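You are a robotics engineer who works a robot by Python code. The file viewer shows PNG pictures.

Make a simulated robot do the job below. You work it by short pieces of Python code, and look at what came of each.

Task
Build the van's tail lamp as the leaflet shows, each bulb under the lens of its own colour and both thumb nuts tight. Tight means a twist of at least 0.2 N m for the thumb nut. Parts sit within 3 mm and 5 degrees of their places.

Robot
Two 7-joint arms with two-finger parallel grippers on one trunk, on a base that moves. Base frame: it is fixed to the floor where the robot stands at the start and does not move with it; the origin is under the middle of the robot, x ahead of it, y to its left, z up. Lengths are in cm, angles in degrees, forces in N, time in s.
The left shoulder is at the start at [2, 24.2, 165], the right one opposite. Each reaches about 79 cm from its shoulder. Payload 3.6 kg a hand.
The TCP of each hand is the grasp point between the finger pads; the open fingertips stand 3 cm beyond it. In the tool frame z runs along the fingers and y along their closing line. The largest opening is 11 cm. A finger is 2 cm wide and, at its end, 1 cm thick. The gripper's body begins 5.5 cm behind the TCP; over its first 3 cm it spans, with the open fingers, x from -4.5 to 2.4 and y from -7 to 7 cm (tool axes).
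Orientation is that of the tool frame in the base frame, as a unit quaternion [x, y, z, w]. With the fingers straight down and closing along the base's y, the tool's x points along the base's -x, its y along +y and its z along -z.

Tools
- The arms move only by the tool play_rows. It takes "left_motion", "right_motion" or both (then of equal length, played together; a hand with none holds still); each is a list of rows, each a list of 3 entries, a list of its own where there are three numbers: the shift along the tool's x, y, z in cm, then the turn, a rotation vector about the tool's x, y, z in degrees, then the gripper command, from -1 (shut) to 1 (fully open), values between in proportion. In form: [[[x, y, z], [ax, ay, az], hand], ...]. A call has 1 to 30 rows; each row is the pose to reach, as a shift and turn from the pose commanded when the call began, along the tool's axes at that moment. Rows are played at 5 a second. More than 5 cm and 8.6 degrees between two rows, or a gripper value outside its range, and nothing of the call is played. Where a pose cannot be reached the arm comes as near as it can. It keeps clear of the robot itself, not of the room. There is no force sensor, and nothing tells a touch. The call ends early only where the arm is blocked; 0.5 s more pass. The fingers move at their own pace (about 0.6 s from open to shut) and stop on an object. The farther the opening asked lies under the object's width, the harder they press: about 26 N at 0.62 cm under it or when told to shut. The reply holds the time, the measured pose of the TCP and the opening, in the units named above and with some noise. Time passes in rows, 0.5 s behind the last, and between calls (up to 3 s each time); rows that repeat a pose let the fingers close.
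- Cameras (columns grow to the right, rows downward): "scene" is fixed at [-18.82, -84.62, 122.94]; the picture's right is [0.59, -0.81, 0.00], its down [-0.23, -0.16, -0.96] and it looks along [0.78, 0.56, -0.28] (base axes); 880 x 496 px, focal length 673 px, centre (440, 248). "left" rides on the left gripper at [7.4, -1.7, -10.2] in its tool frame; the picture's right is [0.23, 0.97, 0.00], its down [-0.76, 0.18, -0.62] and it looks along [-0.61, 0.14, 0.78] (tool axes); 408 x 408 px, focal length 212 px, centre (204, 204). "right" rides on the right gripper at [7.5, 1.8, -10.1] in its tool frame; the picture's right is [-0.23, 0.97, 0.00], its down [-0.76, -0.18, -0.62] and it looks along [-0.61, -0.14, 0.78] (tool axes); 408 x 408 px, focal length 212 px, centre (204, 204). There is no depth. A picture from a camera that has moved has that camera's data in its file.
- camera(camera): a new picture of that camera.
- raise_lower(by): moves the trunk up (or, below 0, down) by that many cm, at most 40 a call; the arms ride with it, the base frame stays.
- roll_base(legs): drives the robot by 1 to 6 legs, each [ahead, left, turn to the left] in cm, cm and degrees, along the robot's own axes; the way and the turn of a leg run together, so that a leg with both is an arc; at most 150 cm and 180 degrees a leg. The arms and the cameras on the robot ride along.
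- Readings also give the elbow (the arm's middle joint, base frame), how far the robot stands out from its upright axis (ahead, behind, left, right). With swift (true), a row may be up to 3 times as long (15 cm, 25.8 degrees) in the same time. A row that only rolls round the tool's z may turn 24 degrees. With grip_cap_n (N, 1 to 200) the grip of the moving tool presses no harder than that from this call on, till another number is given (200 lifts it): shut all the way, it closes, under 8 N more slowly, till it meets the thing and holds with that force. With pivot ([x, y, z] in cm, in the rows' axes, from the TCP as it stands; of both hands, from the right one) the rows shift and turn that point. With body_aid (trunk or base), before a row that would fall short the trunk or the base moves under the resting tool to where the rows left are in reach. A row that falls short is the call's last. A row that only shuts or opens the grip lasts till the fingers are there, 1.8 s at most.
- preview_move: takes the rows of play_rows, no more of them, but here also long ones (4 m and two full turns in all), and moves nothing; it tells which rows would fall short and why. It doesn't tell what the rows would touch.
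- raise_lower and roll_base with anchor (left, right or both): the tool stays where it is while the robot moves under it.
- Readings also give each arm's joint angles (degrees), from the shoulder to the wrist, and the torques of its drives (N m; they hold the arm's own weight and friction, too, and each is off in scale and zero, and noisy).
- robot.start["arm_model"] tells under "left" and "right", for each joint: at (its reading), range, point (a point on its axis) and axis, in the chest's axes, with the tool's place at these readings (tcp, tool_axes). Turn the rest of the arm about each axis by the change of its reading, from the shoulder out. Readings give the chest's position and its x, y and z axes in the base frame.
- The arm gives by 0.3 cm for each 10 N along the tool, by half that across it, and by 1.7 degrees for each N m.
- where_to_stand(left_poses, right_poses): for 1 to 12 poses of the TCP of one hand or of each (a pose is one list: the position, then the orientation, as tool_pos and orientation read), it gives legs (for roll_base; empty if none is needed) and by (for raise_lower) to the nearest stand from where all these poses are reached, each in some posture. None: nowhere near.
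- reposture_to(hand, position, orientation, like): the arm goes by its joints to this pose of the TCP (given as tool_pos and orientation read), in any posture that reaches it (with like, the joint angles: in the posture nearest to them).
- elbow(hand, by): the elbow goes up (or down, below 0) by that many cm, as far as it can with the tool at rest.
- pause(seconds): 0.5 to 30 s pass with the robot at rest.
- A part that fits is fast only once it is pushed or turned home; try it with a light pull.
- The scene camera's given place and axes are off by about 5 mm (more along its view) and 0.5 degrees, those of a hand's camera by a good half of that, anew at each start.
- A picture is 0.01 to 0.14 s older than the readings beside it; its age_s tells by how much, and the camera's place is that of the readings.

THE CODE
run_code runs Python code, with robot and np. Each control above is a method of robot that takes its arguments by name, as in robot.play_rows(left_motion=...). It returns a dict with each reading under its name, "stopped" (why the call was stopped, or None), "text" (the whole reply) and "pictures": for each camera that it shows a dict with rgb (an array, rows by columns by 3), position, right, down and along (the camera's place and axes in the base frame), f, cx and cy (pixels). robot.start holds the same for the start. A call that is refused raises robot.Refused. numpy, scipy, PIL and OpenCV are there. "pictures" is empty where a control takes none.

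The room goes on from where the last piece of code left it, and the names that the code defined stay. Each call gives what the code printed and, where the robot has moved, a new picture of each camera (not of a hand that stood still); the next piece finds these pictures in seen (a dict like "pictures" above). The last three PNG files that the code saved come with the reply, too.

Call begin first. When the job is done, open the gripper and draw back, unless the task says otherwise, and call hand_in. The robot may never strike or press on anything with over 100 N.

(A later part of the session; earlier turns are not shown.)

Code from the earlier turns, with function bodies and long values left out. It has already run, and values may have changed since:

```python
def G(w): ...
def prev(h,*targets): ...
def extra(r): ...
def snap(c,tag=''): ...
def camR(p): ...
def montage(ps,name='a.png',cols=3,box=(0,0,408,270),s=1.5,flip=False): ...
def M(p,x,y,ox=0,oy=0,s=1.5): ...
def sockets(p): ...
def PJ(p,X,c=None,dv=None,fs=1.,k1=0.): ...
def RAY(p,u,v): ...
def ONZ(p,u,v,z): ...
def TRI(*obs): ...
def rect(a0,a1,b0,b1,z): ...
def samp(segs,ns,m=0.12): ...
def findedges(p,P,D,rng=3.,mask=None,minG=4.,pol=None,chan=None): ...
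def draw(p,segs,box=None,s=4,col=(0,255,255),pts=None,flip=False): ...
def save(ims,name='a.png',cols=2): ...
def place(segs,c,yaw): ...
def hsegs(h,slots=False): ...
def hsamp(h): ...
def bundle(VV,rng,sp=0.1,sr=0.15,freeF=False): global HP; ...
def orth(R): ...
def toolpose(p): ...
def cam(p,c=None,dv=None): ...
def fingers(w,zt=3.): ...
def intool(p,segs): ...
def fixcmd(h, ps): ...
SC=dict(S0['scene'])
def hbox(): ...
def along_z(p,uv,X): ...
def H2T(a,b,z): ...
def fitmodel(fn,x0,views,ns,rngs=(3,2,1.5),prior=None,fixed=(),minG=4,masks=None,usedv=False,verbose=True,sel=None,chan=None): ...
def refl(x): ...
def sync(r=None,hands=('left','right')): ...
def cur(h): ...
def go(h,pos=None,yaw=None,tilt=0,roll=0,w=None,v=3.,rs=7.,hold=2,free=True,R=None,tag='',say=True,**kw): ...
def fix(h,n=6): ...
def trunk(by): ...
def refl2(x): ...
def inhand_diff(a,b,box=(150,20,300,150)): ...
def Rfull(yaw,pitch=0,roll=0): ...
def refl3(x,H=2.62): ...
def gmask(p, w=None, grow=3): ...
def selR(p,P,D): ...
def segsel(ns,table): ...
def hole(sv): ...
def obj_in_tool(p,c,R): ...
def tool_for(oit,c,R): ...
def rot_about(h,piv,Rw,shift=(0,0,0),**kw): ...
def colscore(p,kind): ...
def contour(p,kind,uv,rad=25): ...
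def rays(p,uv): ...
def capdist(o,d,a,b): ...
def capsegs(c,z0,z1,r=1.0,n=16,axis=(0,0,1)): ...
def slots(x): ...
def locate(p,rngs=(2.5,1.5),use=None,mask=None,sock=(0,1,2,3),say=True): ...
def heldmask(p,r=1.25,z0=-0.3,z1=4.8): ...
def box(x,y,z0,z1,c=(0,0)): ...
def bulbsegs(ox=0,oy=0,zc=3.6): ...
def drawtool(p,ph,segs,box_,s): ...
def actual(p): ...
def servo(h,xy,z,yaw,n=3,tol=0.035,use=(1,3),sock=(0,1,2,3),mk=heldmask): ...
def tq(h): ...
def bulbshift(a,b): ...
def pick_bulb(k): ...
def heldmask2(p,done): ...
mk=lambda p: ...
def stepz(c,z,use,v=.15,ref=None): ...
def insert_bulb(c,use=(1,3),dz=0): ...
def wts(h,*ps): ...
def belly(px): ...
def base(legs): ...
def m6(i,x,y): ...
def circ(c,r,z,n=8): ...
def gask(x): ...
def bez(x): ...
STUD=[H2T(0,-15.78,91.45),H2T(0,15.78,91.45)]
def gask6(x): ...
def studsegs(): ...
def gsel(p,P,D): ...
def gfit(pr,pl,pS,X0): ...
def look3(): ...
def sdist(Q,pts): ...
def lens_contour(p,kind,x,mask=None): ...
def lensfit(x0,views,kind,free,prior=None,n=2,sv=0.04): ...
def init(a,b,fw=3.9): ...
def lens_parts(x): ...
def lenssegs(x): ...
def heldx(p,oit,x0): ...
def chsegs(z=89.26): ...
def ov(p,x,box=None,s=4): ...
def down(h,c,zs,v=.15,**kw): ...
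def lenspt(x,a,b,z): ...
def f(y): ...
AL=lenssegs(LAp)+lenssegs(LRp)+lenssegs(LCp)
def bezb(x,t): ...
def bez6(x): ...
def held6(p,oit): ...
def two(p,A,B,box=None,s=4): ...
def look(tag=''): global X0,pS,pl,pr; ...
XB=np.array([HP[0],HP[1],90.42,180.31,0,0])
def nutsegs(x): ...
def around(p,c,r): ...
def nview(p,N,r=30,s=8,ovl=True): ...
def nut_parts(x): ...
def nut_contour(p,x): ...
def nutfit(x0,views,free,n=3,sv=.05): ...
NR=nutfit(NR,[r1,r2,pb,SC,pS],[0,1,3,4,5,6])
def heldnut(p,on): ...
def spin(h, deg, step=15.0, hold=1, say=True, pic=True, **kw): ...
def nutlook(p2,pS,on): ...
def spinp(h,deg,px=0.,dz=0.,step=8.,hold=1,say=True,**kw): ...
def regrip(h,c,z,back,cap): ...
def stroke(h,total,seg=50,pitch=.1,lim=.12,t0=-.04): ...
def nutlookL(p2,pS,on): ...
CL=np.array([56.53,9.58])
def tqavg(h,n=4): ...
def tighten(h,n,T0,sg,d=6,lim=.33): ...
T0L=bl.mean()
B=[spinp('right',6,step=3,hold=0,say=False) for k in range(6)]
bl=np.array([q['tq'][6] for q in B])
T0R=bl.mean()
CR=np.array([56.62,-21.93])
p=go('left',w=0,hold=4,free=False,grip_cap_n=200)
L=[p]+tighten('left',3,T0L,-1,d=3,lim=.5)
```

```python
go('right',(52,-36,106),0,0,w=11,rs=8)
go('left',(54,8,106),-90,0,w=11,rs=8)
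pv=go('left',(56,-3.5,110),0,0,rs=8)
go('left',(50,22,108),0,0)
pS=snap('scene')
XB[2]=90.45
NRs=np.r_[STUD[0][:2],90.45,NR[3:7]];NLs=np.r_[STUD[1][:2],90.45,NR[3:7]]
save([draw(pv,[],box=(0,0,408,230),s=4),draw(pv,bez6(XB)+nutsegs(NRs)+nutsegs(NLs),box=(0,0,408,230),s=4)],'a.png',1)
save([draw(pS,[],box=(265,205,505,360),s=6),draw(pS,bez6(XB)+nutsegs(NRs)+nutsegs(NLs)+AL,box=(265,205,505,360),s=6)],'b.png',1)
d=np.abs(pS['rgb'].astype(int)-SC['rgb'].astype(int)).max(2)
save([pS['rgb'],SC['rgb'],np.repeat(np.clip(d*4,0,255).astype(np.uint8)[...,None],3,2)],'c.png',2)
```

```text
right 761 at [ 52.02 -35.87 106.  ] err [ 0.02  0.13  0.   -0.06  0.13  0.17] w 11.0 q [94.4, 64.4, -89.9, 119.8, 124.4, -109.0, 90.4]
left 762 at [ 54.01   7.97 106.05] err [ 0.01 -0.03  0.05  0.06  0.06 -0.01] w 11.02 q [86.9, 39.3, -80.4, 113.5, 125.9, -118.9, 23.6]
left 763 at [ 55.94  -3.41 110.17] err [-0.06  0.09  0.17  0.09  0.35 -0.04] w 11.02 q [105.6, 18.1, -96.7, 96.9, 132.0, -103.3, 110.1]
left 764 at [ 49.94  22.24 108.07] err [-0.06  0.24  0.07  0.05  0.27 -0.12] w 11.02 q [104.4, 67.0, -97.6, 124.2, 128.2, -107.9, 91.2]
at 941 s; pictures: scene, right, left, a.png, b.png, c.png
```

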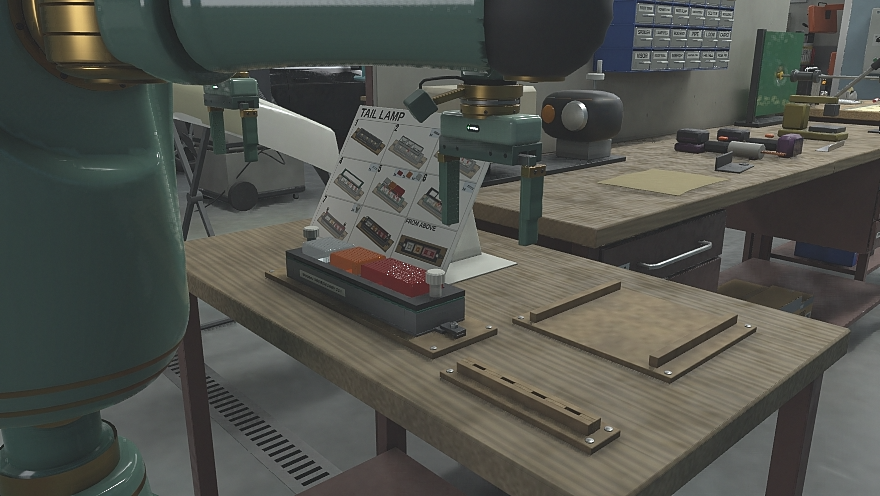

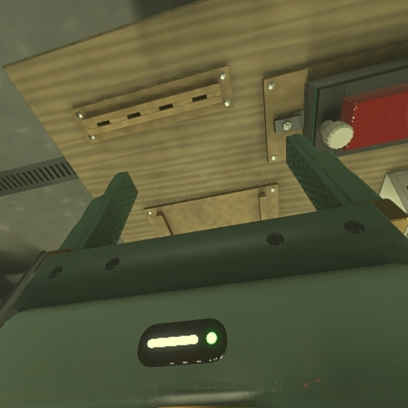

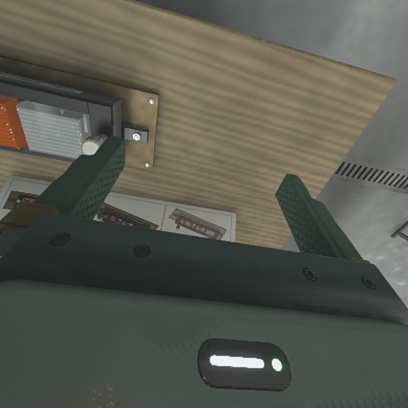

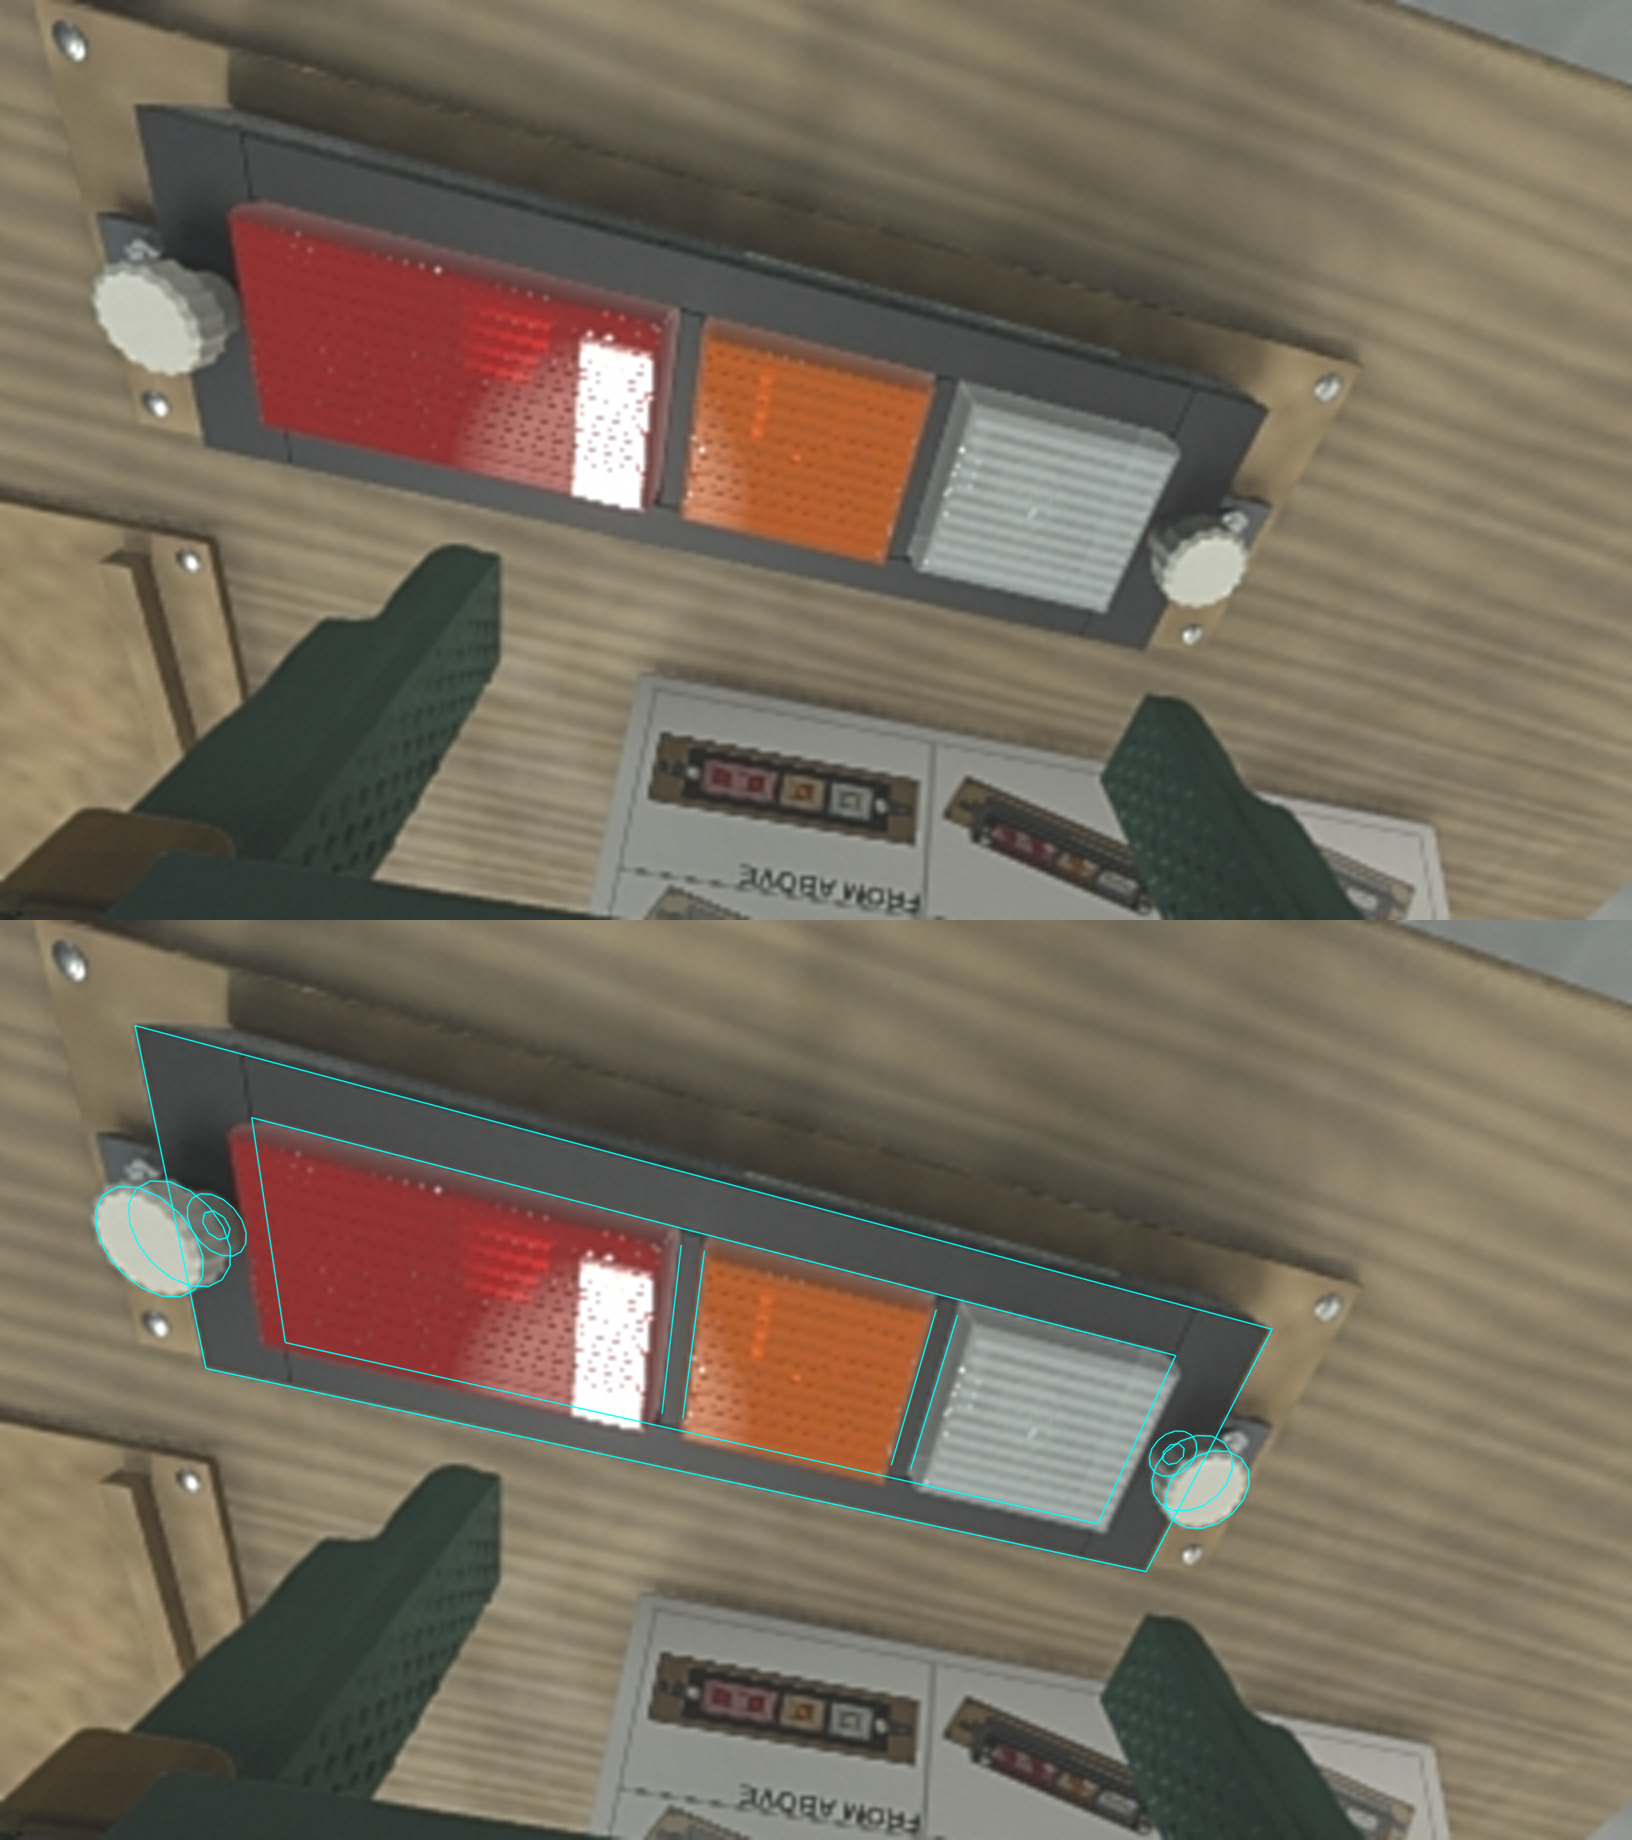

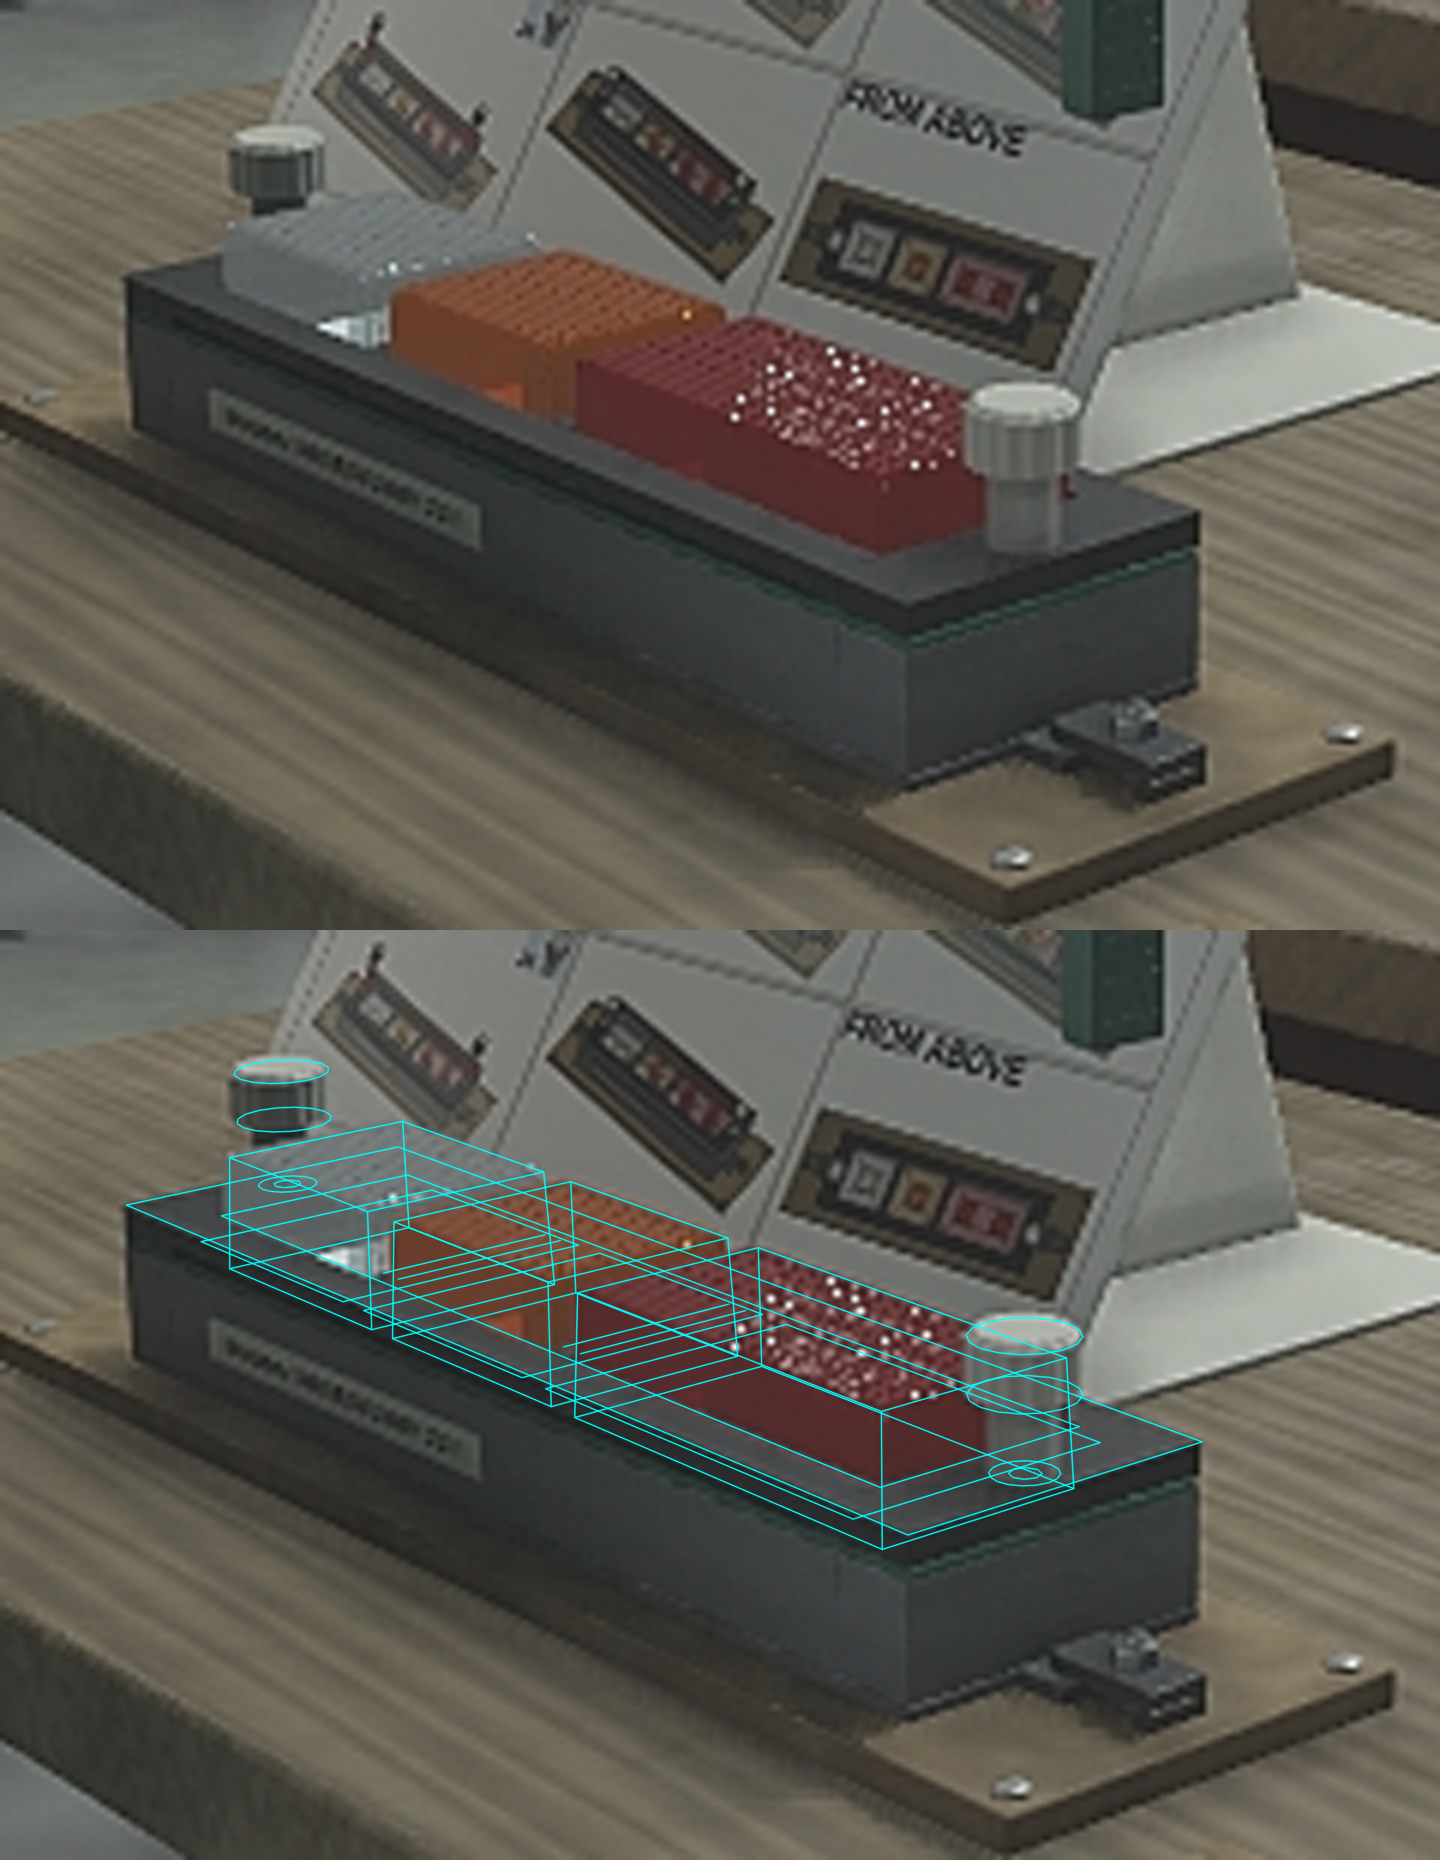

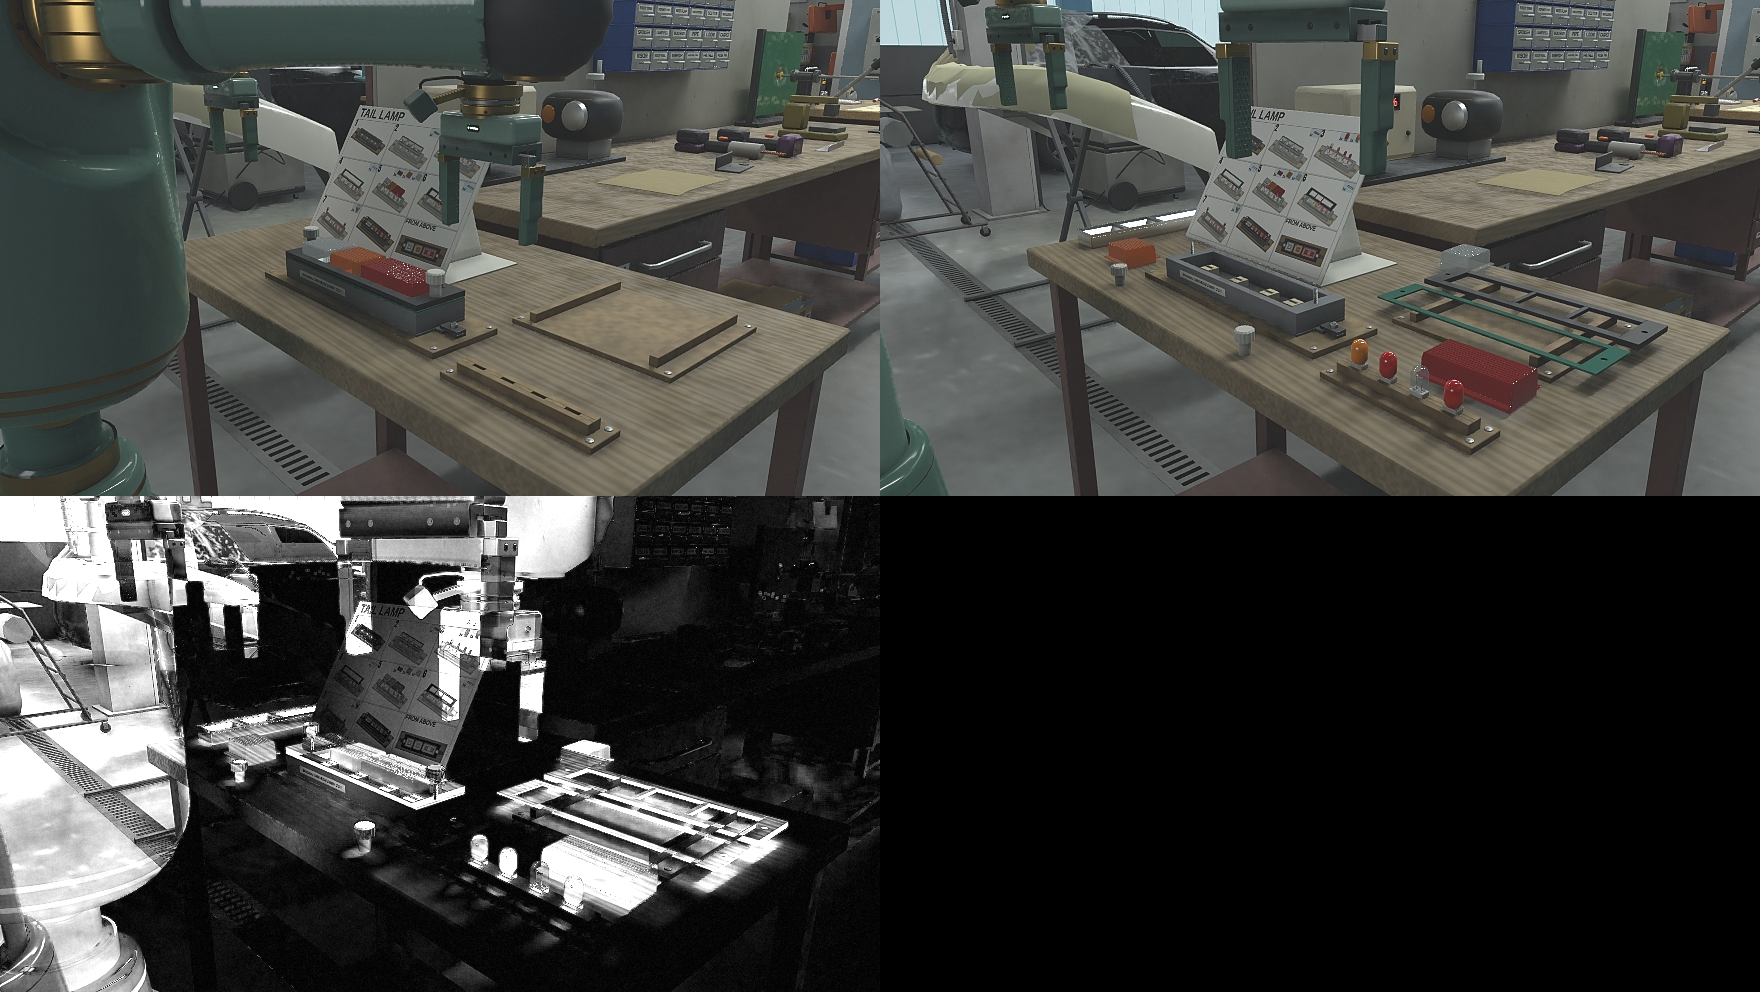

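Request:
hand_in()

```text
Handed in.
```

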